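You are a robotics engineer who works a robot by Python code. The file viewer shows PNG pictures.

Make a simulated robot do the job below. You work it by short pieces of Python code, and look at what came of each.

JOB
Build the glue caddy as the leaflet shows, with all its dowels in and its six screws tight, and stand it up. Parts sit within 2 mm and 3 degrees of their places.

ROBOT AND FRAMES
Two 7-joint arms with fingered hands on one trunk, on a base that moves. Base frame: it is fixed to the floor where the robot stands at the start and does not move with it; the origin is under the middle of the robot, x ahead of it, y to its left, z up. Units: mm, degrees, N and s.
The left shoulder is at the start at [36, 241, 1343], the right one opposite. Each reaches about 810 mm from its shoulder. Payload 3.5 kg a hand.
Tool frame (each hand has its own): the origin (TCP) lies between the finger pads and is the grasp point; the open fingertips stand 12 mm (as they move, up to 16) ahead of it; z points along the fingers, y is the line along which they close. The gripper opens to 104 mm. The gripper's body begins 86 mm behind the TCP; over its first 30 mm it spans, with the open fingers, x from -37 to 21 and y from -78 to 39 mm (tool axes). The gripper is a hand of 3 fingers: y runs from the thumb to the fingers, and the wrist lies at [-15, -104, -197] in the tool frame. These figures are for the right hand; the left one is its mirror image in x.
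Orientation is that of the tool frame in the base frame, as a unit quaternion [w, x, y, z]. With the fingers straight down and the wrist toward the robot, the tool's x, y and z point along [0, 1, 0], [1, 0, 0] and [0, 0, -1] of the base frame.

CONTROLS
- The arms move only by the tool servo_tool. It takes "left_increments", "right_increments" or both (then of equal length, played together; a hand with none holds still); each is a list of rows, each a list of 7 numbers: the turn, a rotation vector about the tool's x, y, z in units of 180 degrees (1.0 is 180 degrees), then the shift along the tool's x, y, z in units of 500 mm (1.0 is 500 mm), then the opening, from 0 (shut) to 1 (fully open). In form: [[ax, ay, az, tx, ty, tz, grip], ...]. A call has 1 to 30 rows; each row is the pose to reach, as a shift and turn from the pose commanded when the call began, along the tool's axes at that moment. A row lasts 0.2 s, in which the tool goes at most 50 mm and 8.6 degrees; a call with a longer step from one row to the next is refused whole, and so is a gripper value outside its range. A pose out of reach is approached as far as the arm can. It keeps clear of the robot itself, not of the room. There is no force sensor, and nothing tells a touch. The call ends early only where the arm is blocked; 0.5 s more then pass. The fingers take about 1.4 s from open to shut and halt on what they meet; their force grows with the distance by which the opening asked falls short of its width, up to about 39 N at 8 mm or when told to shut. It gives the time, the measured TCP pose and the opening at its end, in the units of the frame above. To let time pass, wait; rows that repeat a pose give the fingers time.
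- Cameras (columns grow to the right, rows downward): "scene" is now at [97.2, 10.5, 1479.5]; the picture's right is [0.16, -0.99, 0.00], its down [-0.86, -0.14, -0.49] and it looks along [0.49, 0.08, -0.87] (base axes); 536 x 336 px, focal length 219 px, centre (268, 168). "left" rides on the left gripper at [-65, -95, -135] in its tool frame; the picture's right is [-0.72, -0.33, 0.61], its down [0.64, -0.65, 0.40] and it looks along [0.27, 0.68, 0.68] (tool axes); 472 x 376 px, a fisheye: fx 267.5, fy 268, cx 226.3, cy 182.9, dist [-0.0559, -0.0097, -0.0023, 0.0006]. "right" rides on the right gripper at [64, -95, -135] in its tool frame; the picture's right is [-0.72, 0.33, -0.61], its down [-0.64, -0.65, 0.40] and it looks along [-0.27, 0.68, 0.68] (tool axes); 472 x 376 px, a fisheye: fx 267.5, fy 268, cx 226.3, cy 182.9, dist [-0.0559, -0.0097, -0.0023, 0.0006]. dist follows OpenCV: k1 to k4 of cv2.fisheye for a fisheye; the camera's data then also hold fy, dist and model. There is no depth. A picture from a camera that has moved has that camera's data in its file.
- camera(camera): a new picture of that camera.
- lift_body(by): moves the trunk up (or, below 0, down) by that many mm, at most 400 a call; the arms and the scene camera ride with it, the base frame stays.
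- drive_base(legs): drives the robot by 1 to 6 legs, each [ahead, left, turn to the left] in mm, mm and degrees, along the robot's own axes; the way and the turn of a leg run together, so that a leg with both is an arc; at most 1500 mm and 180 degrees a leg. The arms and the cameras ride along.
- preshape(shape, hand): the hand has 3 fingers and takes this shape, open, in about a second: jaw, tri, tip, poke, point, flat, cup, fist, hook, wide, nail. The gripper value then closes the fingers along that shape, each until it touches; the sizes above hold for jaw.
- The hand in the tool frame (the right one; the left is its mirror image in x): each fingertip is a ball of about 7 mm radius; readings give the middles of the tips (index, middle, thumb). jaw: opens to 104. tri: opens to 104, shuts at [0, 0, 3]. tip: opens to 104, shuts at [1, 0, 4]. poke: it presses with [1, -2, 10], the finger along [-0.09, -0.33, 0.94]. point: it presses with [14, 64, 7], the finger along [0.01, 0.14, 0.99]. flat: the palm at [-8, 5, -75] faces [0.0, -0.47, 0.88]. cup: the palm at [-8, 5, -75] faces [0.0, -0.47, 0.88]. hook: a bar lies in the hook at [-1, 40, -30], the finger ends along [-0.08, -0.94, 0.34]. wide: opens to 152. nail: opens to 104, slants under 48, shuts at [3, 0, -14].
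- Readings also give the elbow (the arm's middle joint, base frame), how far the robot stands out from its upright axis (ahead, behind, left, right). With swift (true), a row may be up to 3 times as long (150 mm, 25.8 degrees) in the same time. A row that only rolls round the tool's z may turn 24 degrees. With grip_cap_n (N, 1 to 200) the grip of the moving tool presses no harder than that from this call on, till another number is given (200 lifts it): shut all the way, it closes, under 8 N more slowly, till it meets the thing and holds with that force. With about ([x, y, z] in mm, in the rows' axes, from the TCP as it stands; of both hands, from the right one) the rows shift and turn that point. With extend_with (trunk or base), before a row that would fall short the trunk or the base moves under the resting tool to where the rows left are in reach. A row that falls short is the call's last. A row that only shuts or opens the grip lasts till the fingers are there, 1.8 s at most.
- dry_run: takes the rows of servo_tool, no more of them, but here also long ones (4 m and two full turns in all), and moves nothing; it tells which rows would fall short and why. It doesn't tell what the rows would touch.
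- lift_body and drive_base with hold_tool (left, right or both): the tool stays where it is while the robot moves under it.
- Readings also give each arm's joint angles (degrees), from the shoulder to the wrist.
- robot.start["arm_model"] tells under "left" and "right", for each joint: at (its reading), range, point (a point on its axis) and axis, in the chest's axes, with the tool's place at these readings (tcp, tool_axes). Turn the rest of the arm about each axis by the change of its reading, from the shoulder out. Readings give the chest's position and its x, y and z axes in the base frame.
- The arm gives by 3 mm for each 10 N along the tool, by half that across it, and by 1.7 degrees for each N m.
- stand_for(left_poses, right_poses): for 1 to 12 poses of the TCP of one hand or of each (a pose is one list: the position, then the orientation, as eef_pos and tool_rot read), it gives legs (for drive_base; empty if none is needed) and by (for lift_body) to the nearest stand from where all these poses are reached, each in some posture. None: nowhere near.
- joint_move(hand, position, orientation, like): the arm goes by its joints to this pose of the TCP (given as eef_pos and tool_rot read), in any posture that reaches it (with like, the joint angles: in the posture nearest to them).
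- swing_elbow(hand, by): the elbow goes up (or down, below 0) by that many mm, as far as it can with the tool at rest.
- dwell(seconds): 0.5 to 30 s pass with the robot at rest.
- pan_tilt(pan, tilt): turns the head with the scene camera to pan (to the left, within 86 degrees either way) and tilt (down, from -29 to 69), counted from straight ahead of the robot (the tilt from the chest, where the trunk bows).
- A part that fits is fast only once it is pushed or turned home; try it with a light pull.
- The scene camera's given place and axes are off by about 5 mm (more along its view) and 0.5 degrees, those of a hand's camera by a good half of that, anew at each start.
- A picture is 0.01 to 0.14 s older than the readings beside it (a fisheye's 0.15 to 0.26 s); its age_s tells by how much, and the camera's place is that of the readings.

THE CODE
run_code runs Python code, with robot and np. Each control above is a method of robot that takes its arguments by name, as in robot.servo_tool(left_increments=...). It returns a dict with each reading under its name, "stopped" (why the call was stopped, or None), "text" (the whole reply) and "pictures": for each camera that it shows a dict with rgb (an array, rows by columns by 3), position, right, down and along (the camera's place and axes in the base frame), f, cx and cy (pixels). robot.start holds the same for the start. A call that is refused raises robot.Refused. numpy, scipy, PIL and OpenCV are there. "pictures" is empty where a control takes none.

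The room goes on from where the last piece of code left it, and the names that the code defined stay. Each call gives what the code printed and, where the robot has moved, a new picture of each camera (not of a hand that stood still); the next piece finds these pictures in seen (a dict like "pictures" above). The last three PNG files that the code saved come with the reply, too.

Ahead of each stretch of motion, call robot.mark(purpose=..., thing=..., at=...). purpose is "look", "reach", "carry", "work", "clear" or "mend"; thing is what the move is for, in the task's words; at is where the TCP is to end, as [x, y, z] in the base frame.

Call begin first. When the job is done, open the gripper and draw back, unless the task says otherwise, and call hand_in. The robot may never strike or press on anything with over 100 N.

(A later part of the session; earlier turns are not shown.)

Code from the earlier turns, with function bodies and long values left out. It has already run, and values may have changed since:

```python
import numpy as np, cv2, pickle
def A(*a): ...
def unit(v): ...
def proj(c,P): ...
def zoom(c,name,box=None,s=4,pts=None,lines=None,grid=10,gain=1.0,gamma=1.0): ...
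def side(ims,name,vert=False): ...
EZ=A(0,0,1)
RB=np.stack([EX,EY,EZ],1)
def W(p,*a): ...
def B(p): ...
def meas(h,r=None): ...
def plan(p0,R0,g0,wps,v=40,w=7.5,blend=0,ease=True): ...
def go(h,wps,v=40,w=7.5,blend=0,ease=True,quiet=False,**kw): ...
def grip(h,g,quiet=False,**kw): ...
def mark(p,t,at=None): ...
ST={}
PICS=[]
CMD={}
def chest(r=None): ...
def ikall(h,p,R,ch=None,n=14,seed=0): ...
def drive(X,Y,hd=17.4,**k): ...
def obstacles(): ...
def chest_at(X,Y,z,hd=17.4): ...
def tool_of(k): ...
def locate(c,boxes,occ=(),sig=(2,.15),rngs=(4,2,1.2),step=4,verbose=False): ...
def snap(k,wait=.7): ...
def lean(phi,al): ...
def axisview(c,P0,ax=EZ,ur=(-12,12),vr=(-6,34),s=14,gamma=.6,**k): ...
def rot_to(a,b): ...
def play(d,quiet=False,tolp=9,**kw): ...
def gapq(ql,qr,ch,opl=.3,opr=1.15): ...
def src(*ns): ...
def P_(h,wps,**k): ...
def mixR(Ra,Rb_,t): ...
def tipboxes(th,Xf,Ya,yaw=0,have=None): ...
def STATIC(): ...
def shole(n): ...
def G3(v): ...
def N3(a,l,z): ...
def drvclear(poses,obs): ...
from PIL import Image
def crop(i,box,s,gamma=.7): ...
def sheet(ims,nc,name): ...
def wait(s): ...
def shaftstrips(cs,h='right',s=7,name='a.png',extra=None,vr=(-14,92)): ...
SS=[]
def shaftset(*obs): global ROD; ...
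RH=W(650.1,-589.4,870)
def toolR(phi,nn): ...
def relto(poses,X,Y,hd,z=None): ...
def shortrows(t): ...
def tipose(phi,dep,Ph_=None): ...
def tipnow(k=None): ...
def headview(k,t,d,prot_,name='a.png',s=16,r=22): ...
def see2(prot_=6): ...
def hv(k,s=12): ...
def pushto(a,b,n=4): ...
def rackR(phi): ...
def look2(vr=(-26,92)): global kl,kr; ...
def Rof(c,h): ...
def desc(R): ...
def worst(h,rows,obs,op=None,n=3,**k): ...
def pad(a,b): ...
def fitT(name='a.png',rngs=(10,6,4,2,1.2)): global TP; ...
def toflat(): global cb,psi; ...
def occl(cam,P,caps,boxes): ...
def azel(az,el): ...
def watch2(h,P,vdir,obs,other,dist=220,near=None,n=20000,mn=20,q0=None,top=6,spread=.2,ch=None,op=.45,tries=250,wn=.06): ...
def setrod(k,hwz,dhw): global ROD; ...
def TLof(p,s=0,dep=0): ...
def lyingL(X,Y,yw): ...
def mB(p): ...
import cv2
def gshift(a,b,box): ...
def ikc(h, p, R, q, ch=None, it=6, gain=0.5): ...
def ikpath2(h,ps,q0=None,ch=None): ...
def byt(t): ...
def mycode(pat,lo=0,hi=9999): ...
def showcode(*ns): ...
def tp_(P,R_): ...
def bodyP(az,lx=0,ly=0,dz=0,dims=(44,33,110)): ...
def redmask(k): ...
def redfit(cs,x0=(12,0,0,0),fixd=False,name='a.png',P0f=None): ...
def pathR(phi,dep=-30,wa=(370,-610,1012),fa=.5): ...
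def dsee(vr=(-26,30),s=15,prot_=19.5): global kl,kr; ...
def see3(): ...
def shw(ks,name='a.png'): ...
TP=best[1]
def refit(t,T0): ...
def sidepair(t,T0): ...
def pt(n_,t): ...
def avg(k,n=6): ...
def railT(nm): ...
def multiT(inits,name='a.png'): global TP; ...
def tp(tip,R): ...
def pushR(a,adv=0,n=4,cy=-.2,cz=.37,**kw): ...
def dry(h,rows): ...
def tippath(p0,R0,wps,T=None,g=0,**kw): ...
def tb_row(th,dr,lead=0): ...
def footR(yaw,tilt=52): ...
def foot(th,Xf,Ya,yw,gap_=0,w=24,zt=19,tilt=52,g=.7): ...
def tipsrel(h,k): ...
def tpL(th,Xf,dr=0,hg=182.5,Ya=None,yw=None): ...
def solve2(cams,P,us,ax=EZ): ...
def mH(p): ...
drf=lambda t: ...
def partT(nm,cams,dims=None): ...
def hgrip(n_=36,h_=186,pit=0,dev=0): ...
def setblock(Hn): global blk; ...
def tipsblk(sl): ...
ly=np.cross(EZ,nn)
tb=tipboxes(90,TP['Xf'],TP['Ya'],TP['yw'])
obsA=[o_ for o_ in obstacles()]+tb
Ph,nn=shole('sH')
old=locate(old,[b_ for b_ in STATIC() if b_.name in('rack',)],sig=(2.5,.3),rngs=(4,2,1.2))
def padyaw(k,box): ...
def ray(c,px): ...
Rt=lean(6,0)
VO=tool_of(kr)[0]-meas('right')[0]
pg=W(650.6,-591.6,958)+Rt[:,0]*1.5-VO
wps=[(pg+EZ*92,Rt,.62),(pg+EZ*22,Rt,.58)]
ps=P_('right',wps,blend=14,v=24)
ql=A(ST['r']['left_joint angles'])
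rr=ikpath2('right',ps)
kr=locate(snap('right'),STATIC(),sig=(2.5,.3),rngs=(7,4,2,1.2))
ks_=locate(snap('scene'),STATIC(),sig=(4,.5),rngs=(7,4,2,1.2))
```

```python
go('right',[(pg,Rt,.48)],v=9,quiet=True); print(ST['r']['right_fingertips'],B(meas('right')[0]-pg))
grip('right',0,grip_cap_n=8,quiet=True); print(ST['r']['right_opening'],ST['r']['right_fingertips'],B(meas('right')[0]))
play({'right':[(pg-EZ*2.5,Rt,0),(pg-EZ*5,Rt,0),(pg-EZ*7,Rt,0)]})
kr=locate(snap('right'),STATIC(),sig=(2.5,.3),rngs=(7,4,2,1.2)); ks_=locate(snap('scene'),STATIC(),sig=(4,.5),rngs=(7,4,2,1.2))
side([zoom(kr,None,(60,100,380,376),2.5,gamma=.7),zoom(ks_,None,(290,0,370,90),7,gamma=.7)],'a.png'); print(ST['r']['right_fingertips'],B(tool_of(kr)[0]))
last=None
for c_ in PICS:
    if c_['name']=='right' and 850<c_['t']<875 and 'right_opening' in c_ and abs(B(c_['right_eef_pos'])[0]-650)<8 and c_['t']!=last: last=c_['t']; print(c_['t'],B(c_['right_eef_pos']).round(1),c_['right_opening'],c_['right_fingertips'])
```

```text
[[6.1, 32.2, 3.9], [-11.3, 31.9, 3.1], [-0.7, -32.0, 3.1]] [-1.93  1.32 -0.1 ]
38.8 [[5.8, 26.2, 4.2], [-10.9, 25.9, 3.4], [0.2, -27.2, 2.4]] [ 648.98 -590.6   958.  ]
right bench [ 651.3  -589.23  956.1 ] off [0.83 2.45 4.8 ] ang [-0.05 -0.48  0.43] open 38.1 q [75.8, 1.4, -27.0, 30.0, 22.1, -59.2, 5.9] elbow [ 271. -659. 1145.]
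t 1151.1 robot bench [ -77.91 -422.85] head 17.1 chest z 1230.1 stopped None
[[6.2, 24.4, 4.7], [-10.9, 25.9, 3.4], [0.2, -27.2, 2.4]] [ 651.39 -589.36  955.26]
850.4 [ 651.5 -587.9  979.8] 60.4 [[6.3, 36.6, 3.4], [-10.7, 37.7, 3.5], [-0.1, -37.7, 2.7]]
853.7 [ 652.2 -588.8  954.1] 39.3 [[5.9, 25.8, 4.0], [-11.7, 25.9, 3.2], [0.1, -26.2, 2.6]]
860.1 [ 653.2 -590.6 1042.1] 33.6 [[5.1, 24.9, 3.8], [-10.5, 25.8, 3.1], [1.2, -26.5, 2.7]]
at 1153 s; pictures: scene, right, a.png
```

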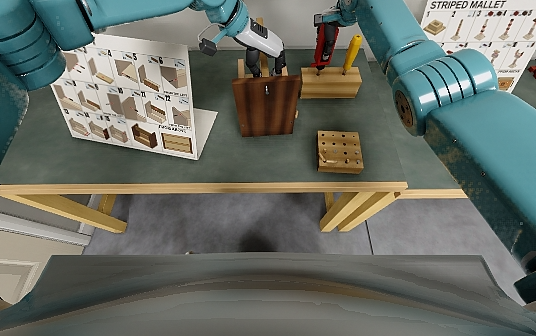

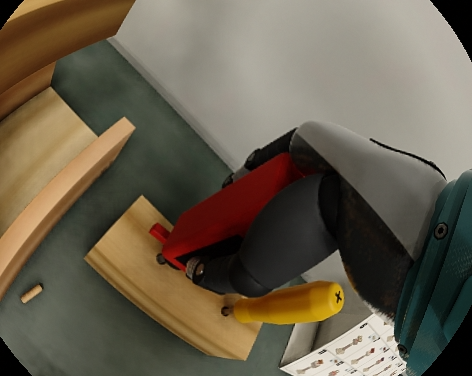

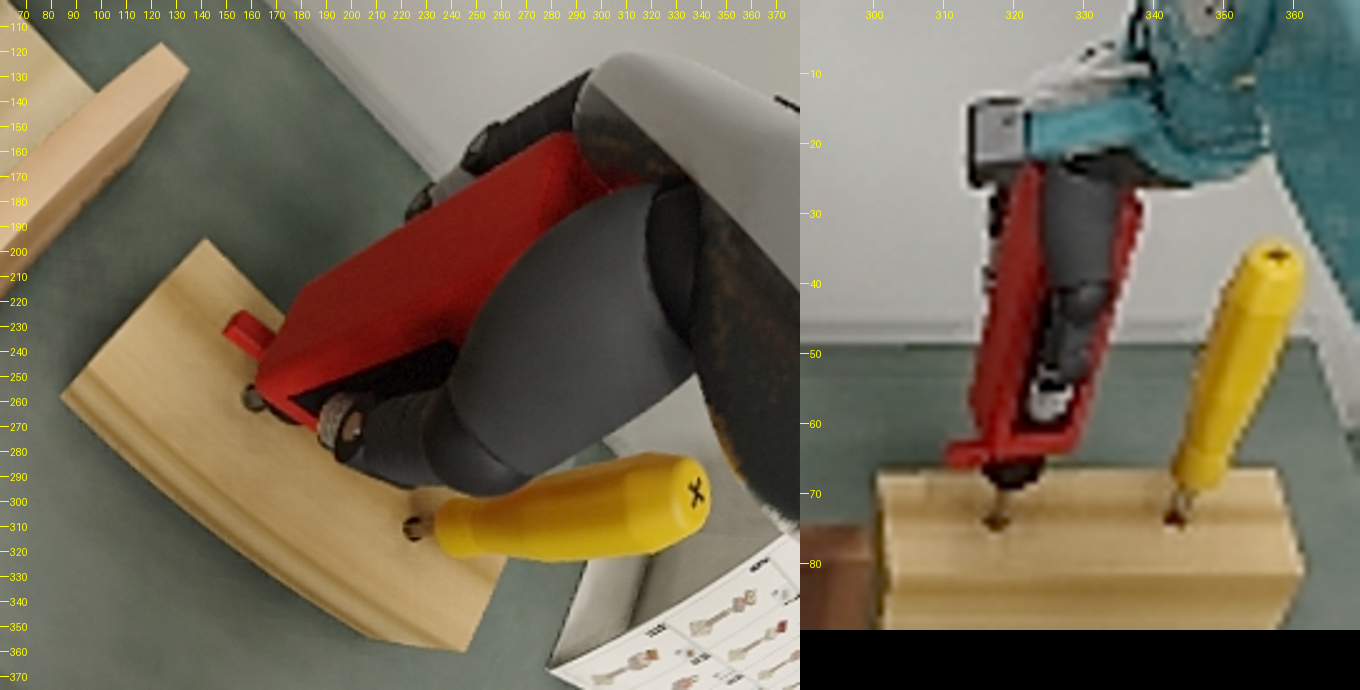

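```python
play({'right':[(pg-EZ*6,Rt,0)]*4},grip_cap_n=28,quiet=True); print(ST['r']['right_fingertips'])
pm=meas('right')[0]
mark('carry','driver',pg+EZ*86)
pu=pg+EZ*86+(pm-pg)*A(1,1,0)*.5
go('right',[(pu,Rt,0)],v=22); print(ST['r']['right_fingertips'])
ROD=(A([-1.5,-1,149.]),A([0,0,-1.]))
kr=locate(snap('right'),STATIC(),sig=(2.5,.3),rngs=(7,4,2,1.2)); ks_=avg(locate(snap('scene'),STATIC(),sig=(4,.5),rngs=(7,4,2,1.2)),4)
t,d=shaftstrips([kr,ks_],vr=(-26,92),extra=[RH])
pl,Rl=CMD['left']
for st in [None,(-130,-423,17,1229),(-130,-423,17,1290),(-78,-423,17,1290),(-110,-400,5,1229)]:
    out=[]
    for phi in (0,20,45,65,85):
        seq=[tipose(phi,d_) for d_ in (-45,-20,0,22)]
        out.append((phi,dry('right',seq if st is None else relto(seq,*st))))
    print(st,out,'L',dry('left',[(pl,Rl,0)] if st is None else relto([(pl,Rl,0)],*st)))
```

```text
[[6.5, 25.7, 4.1], [-10.2, 25.9, 3.6], [0.2, -24.8, 2.1]]
right bench [ 651.96 -589.12 1044.3 ] off [ 1.51  1.72 -0.  ] ang [-0.16  0.02  0.27] open 33.4 q [83.3, 1.6, -25.7, 33.1, 22.6, -70.1, 6.2] elbow [ 278. -660. 1185.]
t 1157.5 robot bench [ -77.91 -422.85] head 17.1 chest z 1228.7 stopped None
[[6.5, 25.7, 4.1], [-10.2, 25.9, 3.6], [-0.1, -26.1, 2.5]]
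None [(0, ('1, 2, 3, 4 ', "the arm would meet the robot's body")), (20, ('1, 2, 3, 4 ', "the arm would meet the robot's body")), (45, ('1, 2, 3, 4 ', "the arm would meet the robot's body")), (65, ('1, 2, 3 ', "the arm would meet the robot's body")), (85, ('1, 2 ', "the arm would meet the robot's body"))] L ok
(-130, -423, 17, 1229) [(0, ('1, 2 ', "the arm would meet the robot's body")), (20, ('1, 2 ', "the arm would meet the robot's body")), (45, ('1 ', "the arm would meet the robot's body")), (65, 'ok'), (85, 'ok')] L ok
(-130, -423, 17, 1290) [(0, ('1, 2 ', "the arm would meet the robot's body")), (20, ('1 ', "the arm would meet the robot's body")), (45, 'ok'), (65, 'ok'), (85, 'ok')] L ok
(-78, -423, 17, 1290) [(0, ('1, 2, 3, 4 ', "the arm would meet the robot's body")), (20, ('1, 2, 3, 4 ', "the arm would meet the robot's body")), (45, ('1, 2, 3 ', "the arm would meet the robot's body")), (65, ('1, 2 ', "the arm would meet the robot's body")), (85, 'ok')] L ok
(-110, -400, 5, 1229) [(0, ('1, 2, 3, 4 ', "the arm would meet the robot's body")), (20, ('1, 2, 3 ', "the arm would meet the robot's body")), (45, ('1 ', "the arm would meet the robot's body")), (65, ('1 ', "the arm would meet the robot's body")), (85, 'ok')] L ok
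at 1158 s; pictures: scene, right, a.png
```

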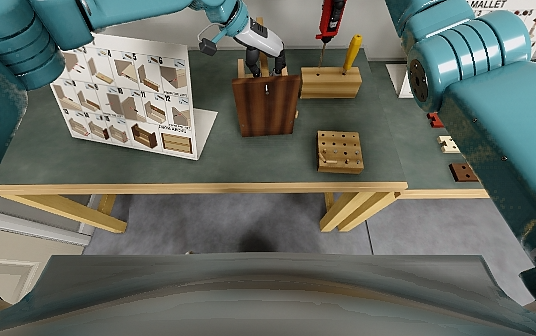

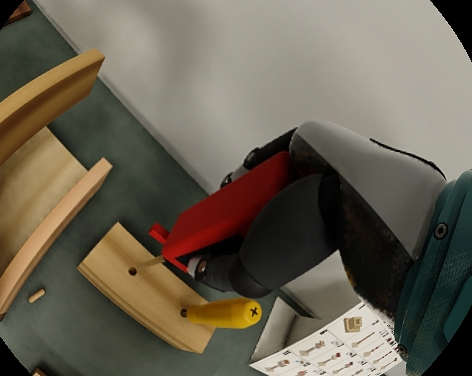

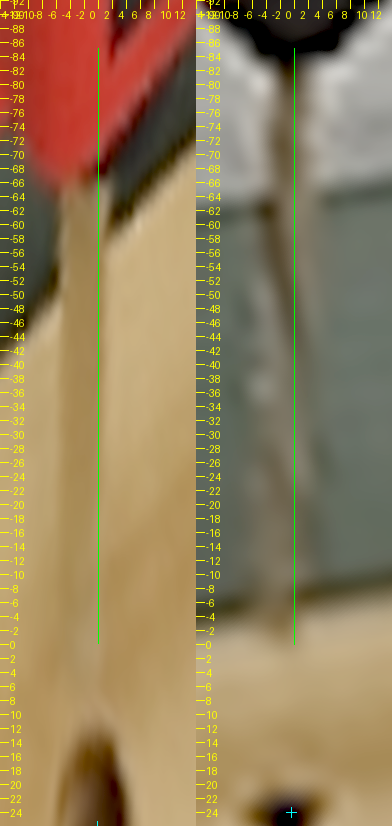

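```python
t,d=shaftset((-2.4,-1.8,None),(-2,-.3,0))
pR,RR=CMD['right']; VOR=tool_of(kr)[0]-meas('right')[0]
obsA=[o_ for o_ in obstacles() if o_.name!='red']+tb
def pathR(phi,p0,R0,dep=-32):
    Re=toolR(phi,nn); pe=Ph+nn*dep-Re@ROD[0]-VOR
    wR=[(W(440,-600,1062),mixR(R0,Re,.15),0),(W(300,-570,1045),mixR(R0,Re,.65),0),(pe-nn*8-ly*45+EZ*12,Re,0),(pe,Re,0)]
    return plan(p0,R0,0,wR,blend=30,v=36,w=7)
for st in [(-150,-425,17,1229),(-170,-428,17,1229),(-170,-428,17,1270)]:
    for phi in (20,35,50):
        p0=pR+W(st[0]+78,st[1]+423,st[3]-1229)-W(0,0,0); ps=pathR(phi,p0,RR)
        print(st,phi,len(ps),dry('right',relto(ps+[(ps[-1][0]+nn*50,ps[-1][1],0)],*st)),drvclear(ps,obsA)[:2])
    print('L',dry('left',relto([(pl,Rl,0)],*st)),[(round(m),q.round().tolist()) for m,q in ikall('left',pl,Rl,chest_at(st[0],st[1],st[3],st[2]),n=6)[:1]])
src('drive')
```

```text
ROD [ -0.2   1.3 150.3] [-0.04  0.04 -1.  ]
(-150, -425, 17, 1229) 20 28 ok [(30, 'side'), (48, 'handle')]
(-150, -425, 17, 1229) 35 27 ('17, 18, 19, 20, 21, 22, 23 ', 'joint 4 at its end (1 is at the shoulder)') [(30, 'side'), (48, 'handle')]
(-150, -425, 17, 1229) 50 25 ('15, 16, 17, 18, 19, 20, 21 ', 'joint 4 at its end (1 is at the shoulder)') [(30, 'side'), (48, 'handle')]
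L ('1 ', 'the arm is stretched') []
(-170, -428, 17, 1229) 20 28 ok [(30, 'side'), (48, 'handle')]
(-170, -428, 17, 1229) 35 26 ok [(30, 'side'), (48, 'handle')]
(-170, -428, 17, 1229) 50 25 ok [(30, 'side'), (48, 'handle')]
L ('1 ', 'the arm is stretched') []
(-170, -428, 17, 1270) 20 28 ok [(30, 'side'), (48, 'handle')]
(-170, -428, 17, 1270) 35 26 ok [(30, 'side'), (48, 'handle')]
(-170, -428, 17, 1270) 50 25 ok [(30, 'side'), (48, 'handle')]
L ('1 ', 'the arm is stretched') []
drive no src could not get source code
at 1158 s; pictures: scene
```

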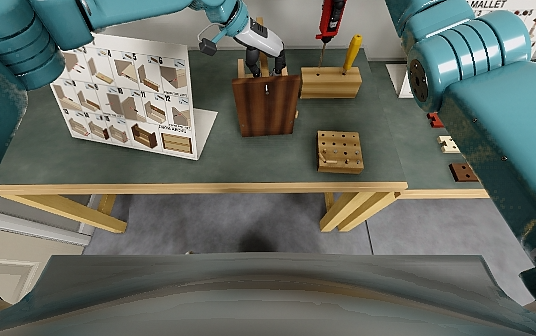

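```python
for st in [(-125,-423,0,1229),(-140,-423,0,1229),(-140,-400,0,1229),(-140,-440,-5,1229),(-130,-380,-8,1229),(-150,-423,-8,1229)]:
    out=[]
    for phi in (20,35,50):
        seq=[tipose(phi,d_) for d_ in (-42,-20,0,20)]
        out.append((phi,dry('right',relto(seq,*st))))
    print(st,out,'L',dry('left',relto([(pl,Rl,0)],*st)),[(round(m),q.round().tolist()) for m,q in ikall('left',pl,Rl,chest_at(st[0],st[1],st[3],st[2]),n=6)[:1]])
```

```text
(-125, -423, 0, 1229) [(20, ('1, 2 ', "the arm would meet the robot's body")), (35, ('1 ', "the arm would meet the robot's body")), (50, 'ok')] L ok [(35, [90.0, 41.0, -87.0, 75.0, -74.0, 56.0, 137.0])]
(-140, -423, 0, 1229) [(20, ('1 ', "the arm would meet the robot's body")), (35, 'ok'), (50, 'ok')] L ok [(39, [91.0, 39.0, -88.0, 70.0, -71.0, 56.0, 133.0])]
(-140, -400, 0, 1229) [(20, ('1 ', "the arm would meet the robot's body")), (35, 'ok'), (50, 'ok')] L ok [(37, [90.0, 35.0, -86.0, 67.0, -74.0, 57.0, 135.0])]
(-140, -440, -5, 1229) [(20, ('1, 2, 3, 4 ', "the arm would meet the robot's body")), (35, ('1 ', "the arm would meet the robot's body")), (50, 'ok')] L ok [(37, [90.0, 51.0, -86.0, 78.0, -73.0, 56.0, 135.0])]
(-130, -380, -8, 1229) [(20, ('1, 2, 3, 4 ', "the arm would meet the robot's body")), (35, 'ok'), (50, 'ok')] L ok [(27, [84.0, 48.0, -77.0, 81.0, -84.0, 58.0, 145.0])]
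(-150, -423, -8, 1229) [(20, ('1, 2, 3, 4 ', "the arm would meet the robot's body")), (35, 'ok'), (50, 'ok')] L ok [(36, [88.0, 52.0, -84.0, 78.0, -74.0, 57.0, 136.0])]
at 1158 s; pictures: scene
```

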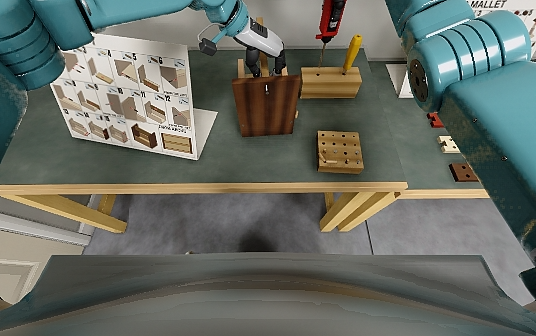

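```python
st=(-148,-423,4,1229); phi=35; Re=toolR(phi,nn)
w1=(W(470,-580,1062),mixR(RR,Re,.12),0)
ps1=plan(pR,RR,0,[w1],v=32); 
def pathR2(p0,R0,dep=-32):
    pe=Ph+nn*dep-Re@ROD[0]-VOR
    return plan(p0,R0,0,[(W(315,-570,1048),mixR(R0,Re,.62),0),(pe-nn*6-ly*45+EZ*12,Re,0),(pe,Re,0)],blend=30,v=36,w=7)
ps2=pathR2(w1[0],w1[1])
d1,d2,d3=dry('right',ps1),dry('right',relto([w1]+ps2+[(ps2[-1][0]+nn*52,Re,0)],*st)),dry('left',relto([(pl,Rl,0)],*st))
print(d1,d2,d3,drvclear(ps1[1:],obsA),drvclear(ps2,obsA))
assert d1==d2==d3=='ok'
mark('carry','driver',ps2[-1][0])
play({'right':ps1})
drive(*st[:3],hold_tool='both')
cams=fitT(name='a.png',rngs=(7,4,2,1.2)); kr,kl,ks_=cams; print(ST['r']['left_fingertips'],ST['r']['right_fingertips'])
```

```text
ok ok ok [(25, 'rack'), (42, 'yellow'), (65, 'side'), (74, 'block')] [(28, 'side'), (48, 'handle'), (74, 'block'), (113, 'table')]
right bench [ 469.79 -577.2  1059.6 ] off [-0.21  2.8  -2.4 ] ang [-0.04  0.    0.31] open 32.8 q [58.5, 20.3, -34.8, 109.5, 25.8, -103.9, 17.4] elbow [ 218. -755. 1072.]
t 1159.5 robot bench [ -77.91 -422.85] head 17.1 chest z 1228.3 stopped None
left bench [ 496.   -422.67  989.5 ] off [0. 0. 0.] ang [0. 0. 0.] open 8.2 q [96.5, 28.5, -99.9, 57.4, 122.6, -54.3, -56.5] elbow [ 266. -155. 1225.]
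right bench [ 470.21 -580.89 1058.7 ] off [0. 0. 0.] ang [0. 0. 0.] open 33.0 q [72.7, -1.4, -42.2, 69.9, 25.1, -83.8, 6.5] elbow [ 136. -713. 1127.]
t 1162.0 robot bench [-145.74 -425.59] head 3.6 chest z 1229.3 stopped None
0.65 {'th': 90.1, 'Xf': 458.3, 'Ya': -421.3, 'yw': 4.2}
TCP h,w,n [189.53  -3.19  37.22] tips [[185.3, -13.5, 31.9], [188.0, -13.4, 51.6], [188.3, 12.8, 37.7]] y axis [-0.01 -1.   -0.02]
[[-5.5, 10.4, 3.7], [14.4, 9.9, 2.8], [0.1, -16.0, 1.3]] [[5.6, 24.9, 4.2], [-9.9, 25.7, 4.1], [1.9, -26.2, 3.1]]
at 1162 s; pictures: scene, right, a.png
```

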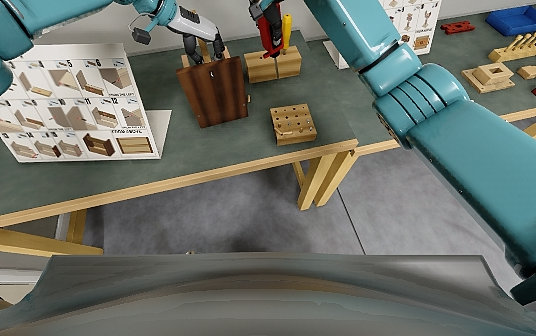

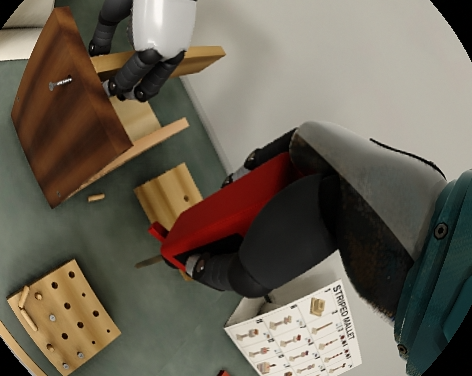

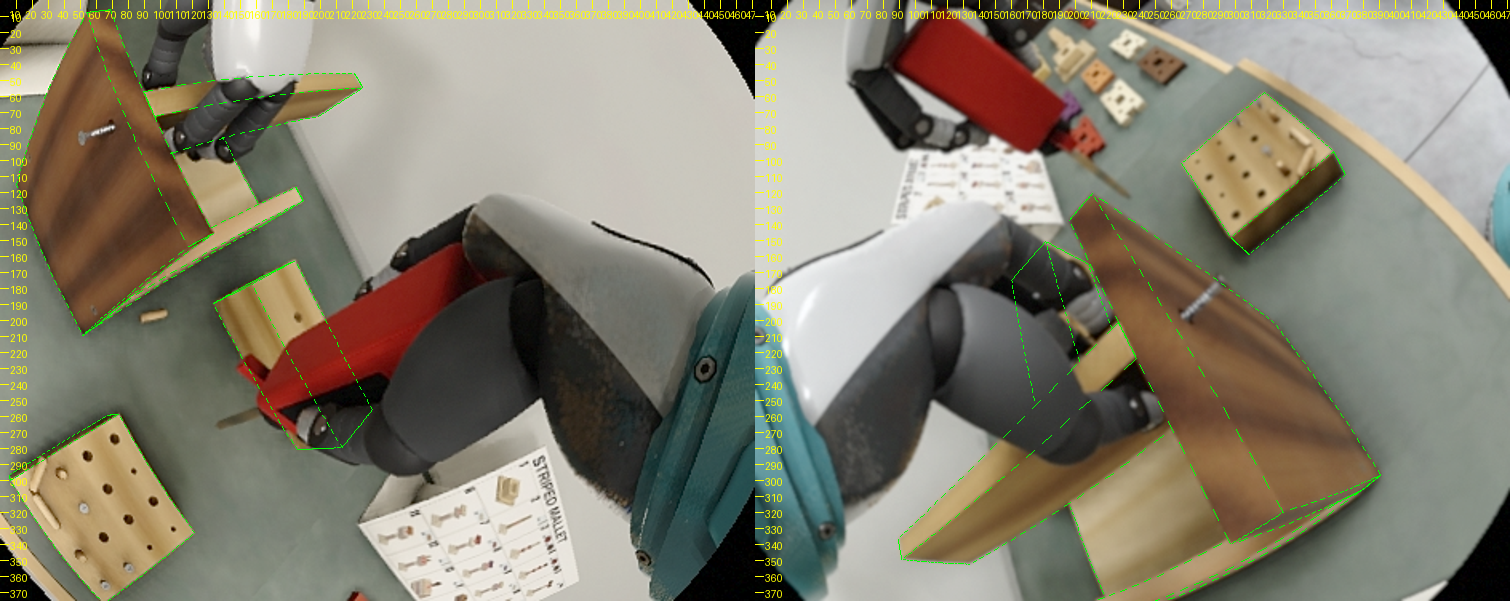

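```python
_=partT('handle',cams)
Ph,nn=shole('sH'); ly=np.cross(EZ,nn); VOR=tool_of(kr)[0]-meas('right')[0]; print(B(VOR)); Re=toolR(phi,nn)
tb=tipboxes(90,TP['Xf'],TP['Ya'],TP['yw']); obsA=[o_ for o_ in obstacles() if o_.name!='red']+tb
ps2=pathR2(*CMD['right'],dep=-33); d2=dry('right',ps2+[(ps2[-1][0]+nn*52,Re,0)]); print(d2,drvclear(ps2,obsA)); assert d2=='ok'
play({'right':ps2},grip_cap_n=30); print(ST['r']['right_fingertips'])
cams=fitT(name=None,rngs=(4,2,1.2)); kr,kl,ks_=cams; Ph,nn=shole('sH')
t,d=shaftstrips([kr,kl],vr=(-40,80),extra=[Ph,Ph-nn*19.7],s=9); print(G3(t-Ph),G3(-d*100),[(G3(u),G3(c_['position']-t)) for c_,u in SS[:2]])
```

```text
score [   0.66 1225.  ]
handle shift h,w,n [-0.41 -0.08 -0.56] turn [ 0.15  0.22 -0.32]
[-1.45  0.37  0.7 ]
ok [(28, 'side'), (46, 'handle'), (71, 'block'), (110, 'table')]
right bench [ 277.1  -443.35  996.9 ] off [-0.81  0.49 -0.24] ang [-0.02  0.31 -0.07] open 32.1 q [69.4, 17.7, -96.5, 126.7, 4.8, -70.5, -65.0] elbow [  92. -796. 1090.]
t 1167.3 robot bench [-145.74 -425.59] head 3.6 chest z 1228.9 stopped None
[[7.2, 24.4, 3.9], [-10.3, 26.1, 3.7], [-0.4, -25.3, 3.1]]
0.67 {'th': 90.1, 'Xf': 457.8, 'Ya': -421.4, 'yw': 4.3}
TCP h,w,n [189.44  -2.93  37.6 ] tips [[185.2, -13.2, 32.2], [186.9, -13.1, 48.5], [188.2, 13.1, 38.1]] y axis [-0.01 -1.   -0.02]
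[-31.37   1.72  -1.11] [100.    -0.44  -0.24] [(array([0.  , 0.34, 0.94]), array([-278.28, -120.45,   44.52])), (array([ 0.  ,  0.81, -0.59]), array([ -6.6 ,  90.13, 122.57]))]
at 1167 s; pictures: scene, right, a.png
```

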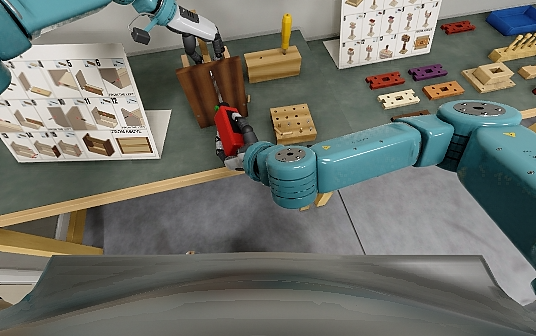

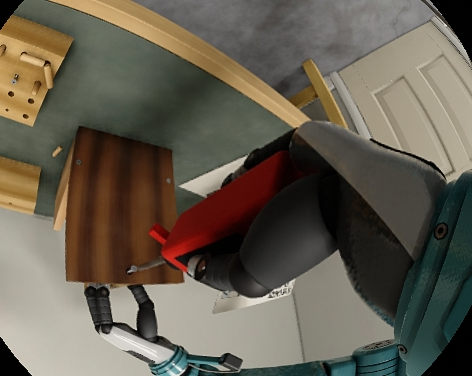

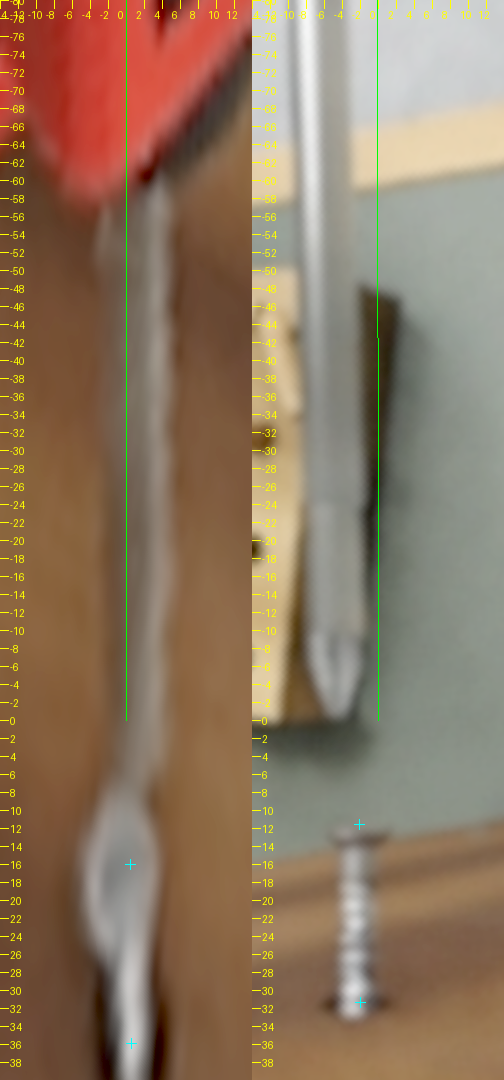

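```python
e_=solve2((kr,kl),t,(2.2,-2.3),ax=-nn); print(G3(e_))
t,d=shaftset((1.7,.9,None),(-4.4,-6.6,.3)); print(G3(t-Ph),G3(-d*100))
p,R=tool_of(kr)
pc,Rc=CMD['right']; Q=rot_to(-d,nn); Rn=Q@Rc
tgt_=t+nn*10-e_
pn=pc+(tgt_-Q@(t-p))-p
rowsR=plan(pc,Rc,0,[(pn,Rn,0)],v=4,w=1.5); print(G3(pn-pc))
mark('work','screw',pn+nn*25)
play({'right':rowsR})
t,d=dsee(prot_=19.2)
```

```text
[ 0.   -0.89  2.67]
ROD [  0.7  -3.  149.7] [-0.01  0.02 -1.  ]
[-31.69  -1.54   1.87] [99.96  2.86 -0.38]
[ 9.92  5.17 -3.24]
right bench [ 287.44 -437.79  995.7 ] off [0.01 0.16 1.8 ] ang [0.03 0.13 0.29] open 32.1 q [69.0, 15.6, -96.2, 123.9, 4.1, -71.1, -64.6] elbow [  95. -786. 1090.]
t 1168.6 robot bench [-145.74 -425.59] head 3.6 chest z 1229.0 stopped None
tip [-22.38   0.3    1.47] [100.     0.44   0.38] lag [0.03 0.16 1.8 ] [[7.2, 24.4, 3.9], [-10.3, 26.1, 3.7], [-0.4, -25.3, 3.1]]
at 1169 s; pictures: scene, right, a.png
```

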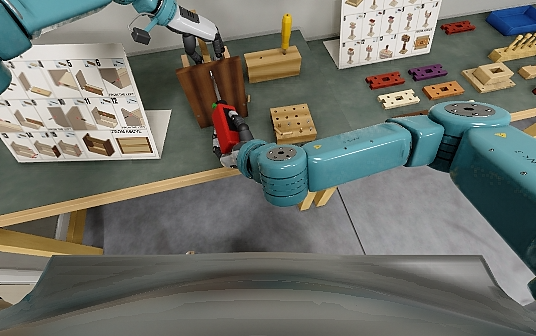

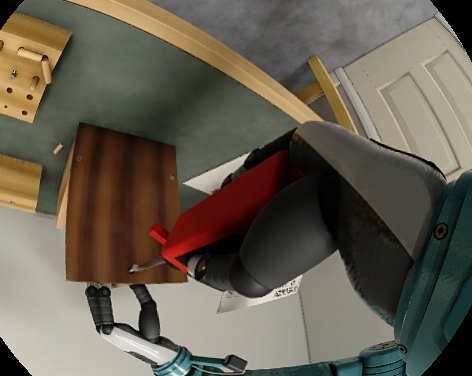

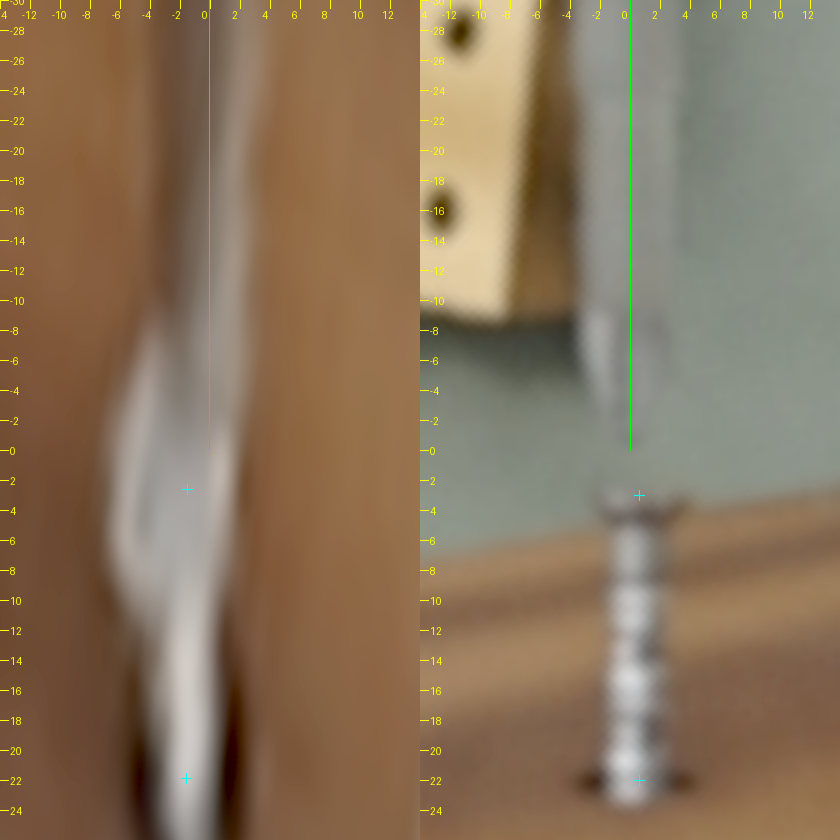

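```python
pc,Rc=CMD['right']
play({'right':[(pc+N3(.5,-.4,-2.0),Rc,0),(pc+N3(2.5,-.4,-2.0),Rc,0)]},quiet=True)
t,d=dsee(prot_=19.2)
```

```text
tip [-20.58  -1.05  -0.19] [100.     0.32   0.42] lag [-0.41 -0.47  0.9 ] [[7.2, 24.4, 3.9], [-10.3, 26.1, 3.7], [-0.4, -25.3, 3.1]]
at 1169 s; pictures: scene, a.png
```

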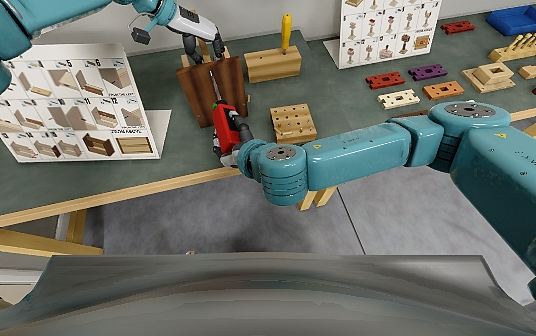

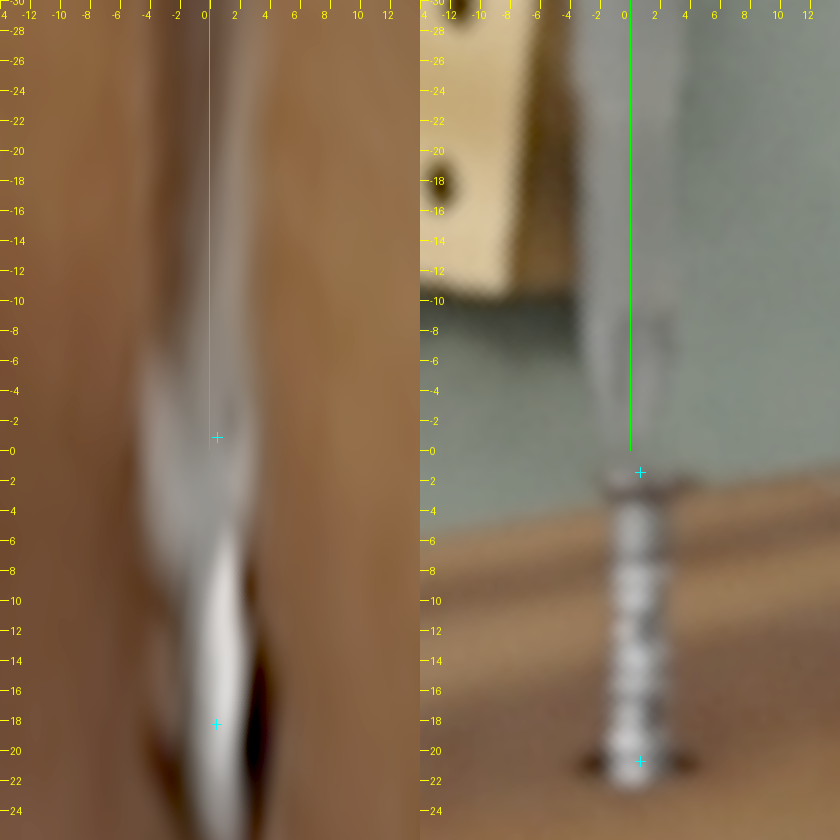

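```python
pc,Rc=CMD['right']; PR0=(pc+N3(0,.6,0),Rc); PL0=CMD['left']; ML0=meas('left')[0]; MR0=meas('right')[0]
def push2(a,b,adv=0,n=4,cy=0,cz=0,**kw):
    p0=CMD['right'][0]; l_=max(0,a-adv); p1=PR0[0]+nn*a+(EZ*cz+np.cross(EZ,nn)*cy)*l_; q0=CMD['left'][0]; q1=PL0[0]-nn*b; fs=np.linspace(0,1,n+1)[1:]
    return play({'right':[(p0+(p1-p0)*f_,PR0[1],0) for f_ in fs],'left':[(q0+(q1-q0)*f_,PL0[1],0) for f_ in fs]},quiet=True,tolp=40,**kw)
def shw(ks,name='a.png'):
    ims=[]
    for k_,kl_ in ks:
        uv=proj(k_,Ph-nn*10); a_=crop(k_,(int(uv[0]-16),int(uv[1]-16),int(uv[0]+20),int(uv[1]+14)),11,.7); b_=axisview(kl_,Ph,-nn,ur=(-10,10),vr=(-4,29),s=10)[0]
        im=Image.new('RGB',(a_.width+b_.width,max(a_.height,b_.height))); im.paste(a_,(0,0)); im.paste(b_,(a_.width,0)); ims.append(im)
    sheet(ims,3,name)
ks=[see3()]
push2(4,0,n=2,grip_cap_n=200); ks.append(see3())
push2(13,1.5,adv=4,n=4,cy=-.15,cz=.2); ks.append(see3())
shw(ks); print(ST['r']['right_fingertips'],ST['r']['left_fingertips'])
```

```text
1169.3 left moved 0.0 R adv 0.0 lag [-0.41 -0.47  0.9 ] ang [-0.04  0.1   0.22] Llag [0.22 0.02 0.  ] 32.1 Ltips y [10.4, 10.0, -16.0]
1170.5 left moved -0.2 R adv 2.2 lag [-2.2  -0.12  1.2 ] ang [-0.06 -0.04  0.29] Llag [0. 0. 0.] 30.9 Ltips y [10.4, 10.0, -16.0]
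1171.7 left moved 1.2 R adv 5.2 lag [-8.17 -0.08  0.3 ] ang [-0.24  0.21  0.37] Llag [ 2.91  1.38 -0.8 ] 31.3 Ltips y [10.2, 10.0, -15.6]
[[6.2, 23.8, 3.5], [-9.9, 25.8, 4.6], [-1.2, -24.5, 2.8]] [[-4.9, 10.2, 4.3], [10.8, 10.0, 3.4], [1.4, -15.6, 2.0]]
at 1172 s; pictures: scene, right, a.png
```

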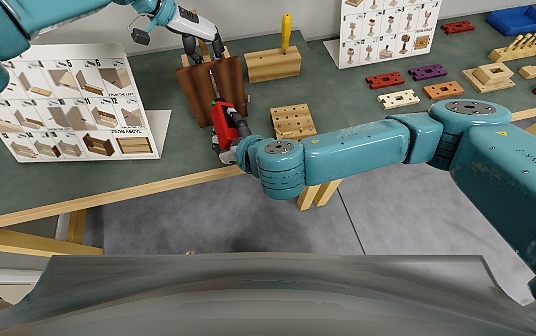

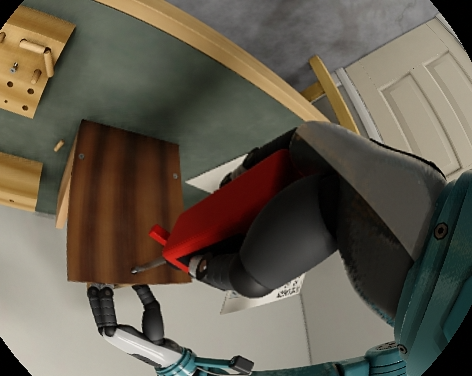

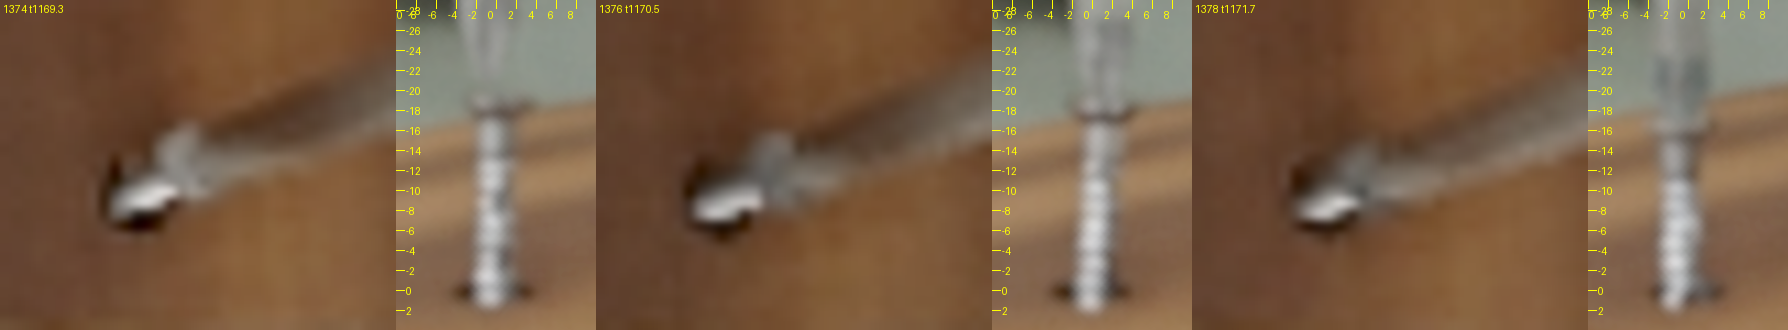

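```python
ks=[ks[-1]]
push2(18,2.5,adv=8,n=5,cy=-.15,cz=.15); ks.append(see3())
wait(.6); ks.append(see3())
shw(ks); print(ST['r']['right_fingertips'],ST['r']['left_fingertips'])
```

```text
1175.9 left moved 1.3 R adv 11.9 lag [-6.51  0.33  0.5 ] ang [-0.28  0.41  0.36] Llag [ 4.06  1.75 -0.7 ] 30.4 Ltips y [11.6, 11.2, -15.5]
1177.8 left moved 1.5 R adv 12.6 lag [-5.78  0.25  1.2 ] ang [-0.38  0.06  0.56] Llag [ 4.19  1.81 -0.7 ] 31.5 Ltips y [11.6, 11.2, -15.5]
[[0.7, 25.3, 4.2], [-9.7, 26.1, 3.9], [-1.4, -25.3, 1.9]] [[-6.2, 11.6, 4.2], [10.8, 11.2, 3.1], [1.9, -15.5, 1.8]]
at 1178 s; pictures: scene, right, a.png
```

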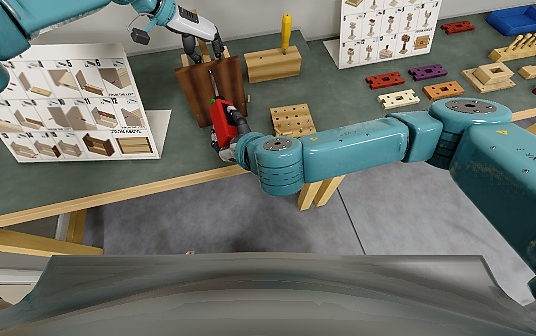

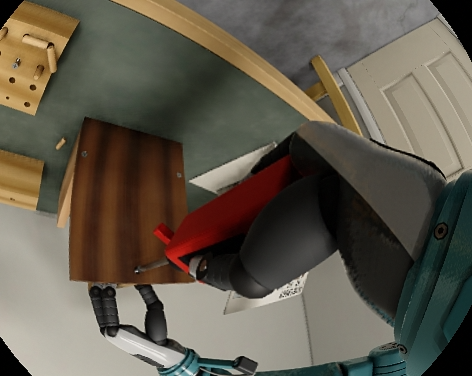

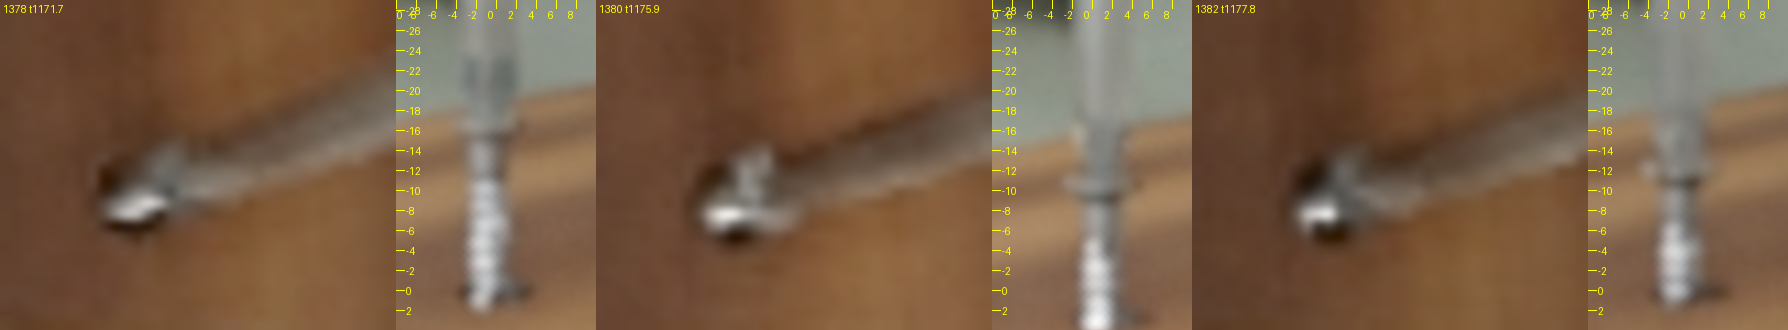

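```python
ks=[ks[-1]]
push2(31,4,adv=20,n=11,cy=-.15,cz=.1); ks.append(see3())
wait(.6); ks.append(see3())
shw(ks); print(ST['r']['right_fingertips'],ST['r']['left_fingertips'])
```

```text
1182.8 left moved 1.4 R adv 21.8 lag [-9.6   2.67 -2.5 ] ang [-0.53  0.64  0.72] Llag [5.63 2.47 0.3 ] 29.3 Ltips y [11.6, 10.8, -15.0]
1184.6 left moved 1.3 R adv 24.4 lag [-6.98  2.49 -1.9 ] ang [-0.72  0.6   0.76] Llag [5.55 2.29 0.3 ] 29.0 Ltips y [11.6, 10.8, -15.0]
[[8.9, 20.6, 3.6], [-10.3, 29.0, 3.9], [-15.2, -23.4, -0.1]] [[-6.2, 11.6, 4.2], [15.2, 10.8, 3.9], [3.9, -15.0, 1.5]]
at 1185 s; pictures: scene, right, a.png
```

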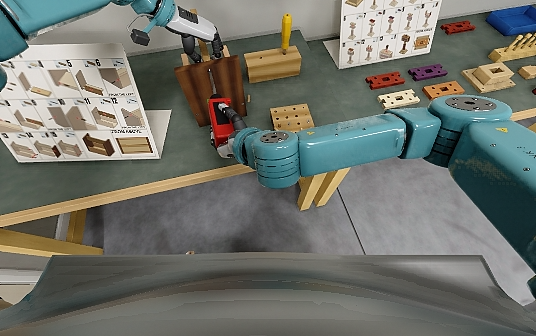

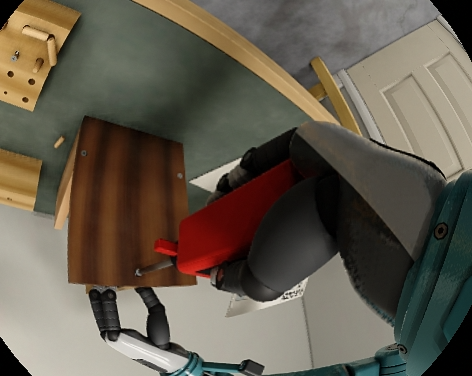

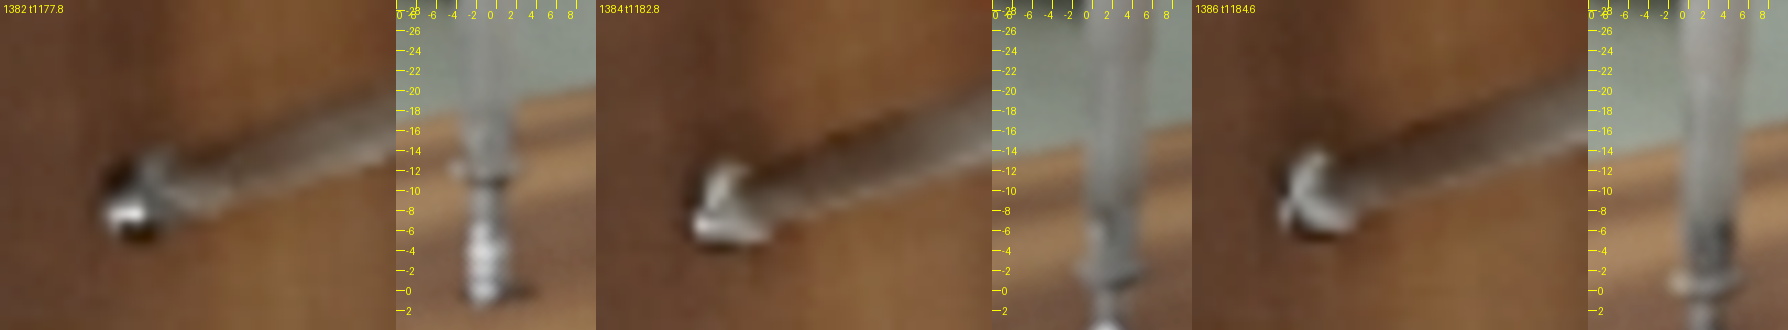

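```python
ks=[ks[-1]]
push2(39,6,adv=27,n=5,cy=-.3,cz=.3); ks.append(see3())
wait(.8); ks.append(see3())
print(ST['r']['right_fingertips'],ST['r']['left_fingertips'])
cams=fitT(name=None,rngs=(7,4,2,1.2)); kr,kl,ks_=cams; Ph,nn=shole('sH')
ks[-1]=(kr,kl); shw(ks)
```

```text
1187.0 left moved 1.0 R adv 26.3 lag [-13.1    3.48  -3.7 ] ang [-0.56  0.88  1.17] Llag [7.18 2.44 0.4 ] 28.6 Ltips y [11.6, 11.3, -14.7]
1188.7 left moved 0.8 R adv 28.1 lag [-11.32   3.1   -2.4 ] ang [-0.97  1.06  1.02] Llag [7.05 2.38 0.4 ] 28.2 Ltips y [11.6, 11.3, -14.7]
[[8.6, 20.5, 2.8], [-9.8, 29.9, 4.0], [-17.9, -21.7, 0.1]] [[-6.2, 11.6, 4.2], [15.6, 11.3, 4.7], [5.3, -14.7, 1.4]]
0.59 {'th': 90.0, 'Xf': 463.3, 'Ya': -417.9, 'yw': 3.3}
TCP h,w,n [188.78  -3.38  32.42] tips [[184.0, -15.0, 26.8], [185.6, -14.5, 48.5], [187.9, 11.4, 37.7]] y axis [ 0.   -1.    0.01]
at 1189 s; pictures: scene, right, a.png
```

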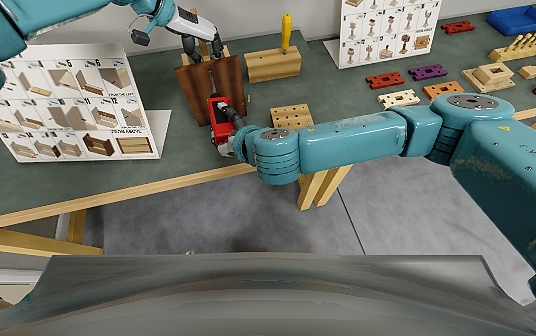

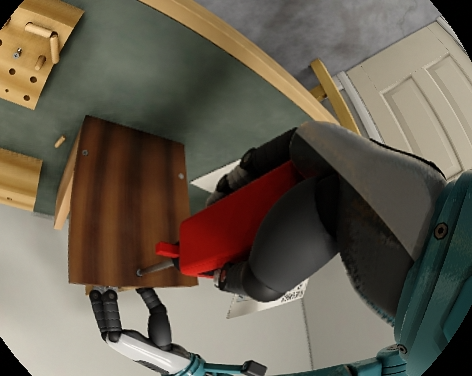

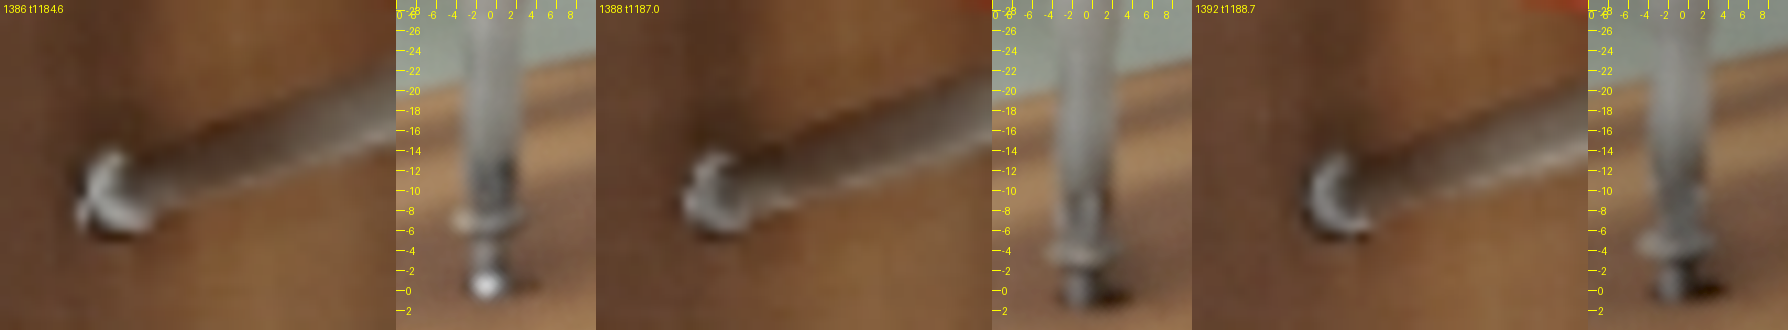

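```python
ks=[ks[-1]]
push2(48,9,adv=30,n=4,cy=-.3,cz=.28); ks.append(see3())
wait(.8); ks.append(see3())
print(ST['r']['right_fingertips'],ST['r']['left_fingertips'])
cams=fitT(name=None,rngs=(7,4,2,1.2)); kr,kl,ks_=cams; Ph,nn=shole('sH')
ks[-1]=(kr,kl); shw(ks)
```

```text
1189.9 left moved 2.5 R adv 31.8 lag [-16.58   5.33  -2.54] ang [-1.25  1.25  2.06] Llag [11.74  1.32  1.9 ] 27.2 Ltips y [11.6, 12.1, -14.8]
1190.7 left moved 2.6 R adv 31.9 lag [-16.48   5.3   -2.44] ang [-1.31  1.29  2.12] Llag [11.81  1.5   1.8 ] 27.2 Ltips y [11.6, 12.1, -14.8]
[[10.9, 16.7, 2.7], [-8.5, 30.4, 3.7], [-20.9, -22.6, -0.3]] [[-6.2, 11.6, 4.2], [15.7, 12.1, 4.5], [7.2, -14.8, 2.4]]
0.44 {'th': 90.1, 'Xf': 466.1, 'Ya': -414.7, 'yw': 1.7}
TCP h,w,n [186.3   -4.91  30.74] tips [[181.7, -16.8, 25.6], [183.5, -16.2, 47.4], [184.4, 10.2, 37.4]] y axis [ 0.01 -1.    0.05]
at 1191 s; pictures: scene, right, a.png
```

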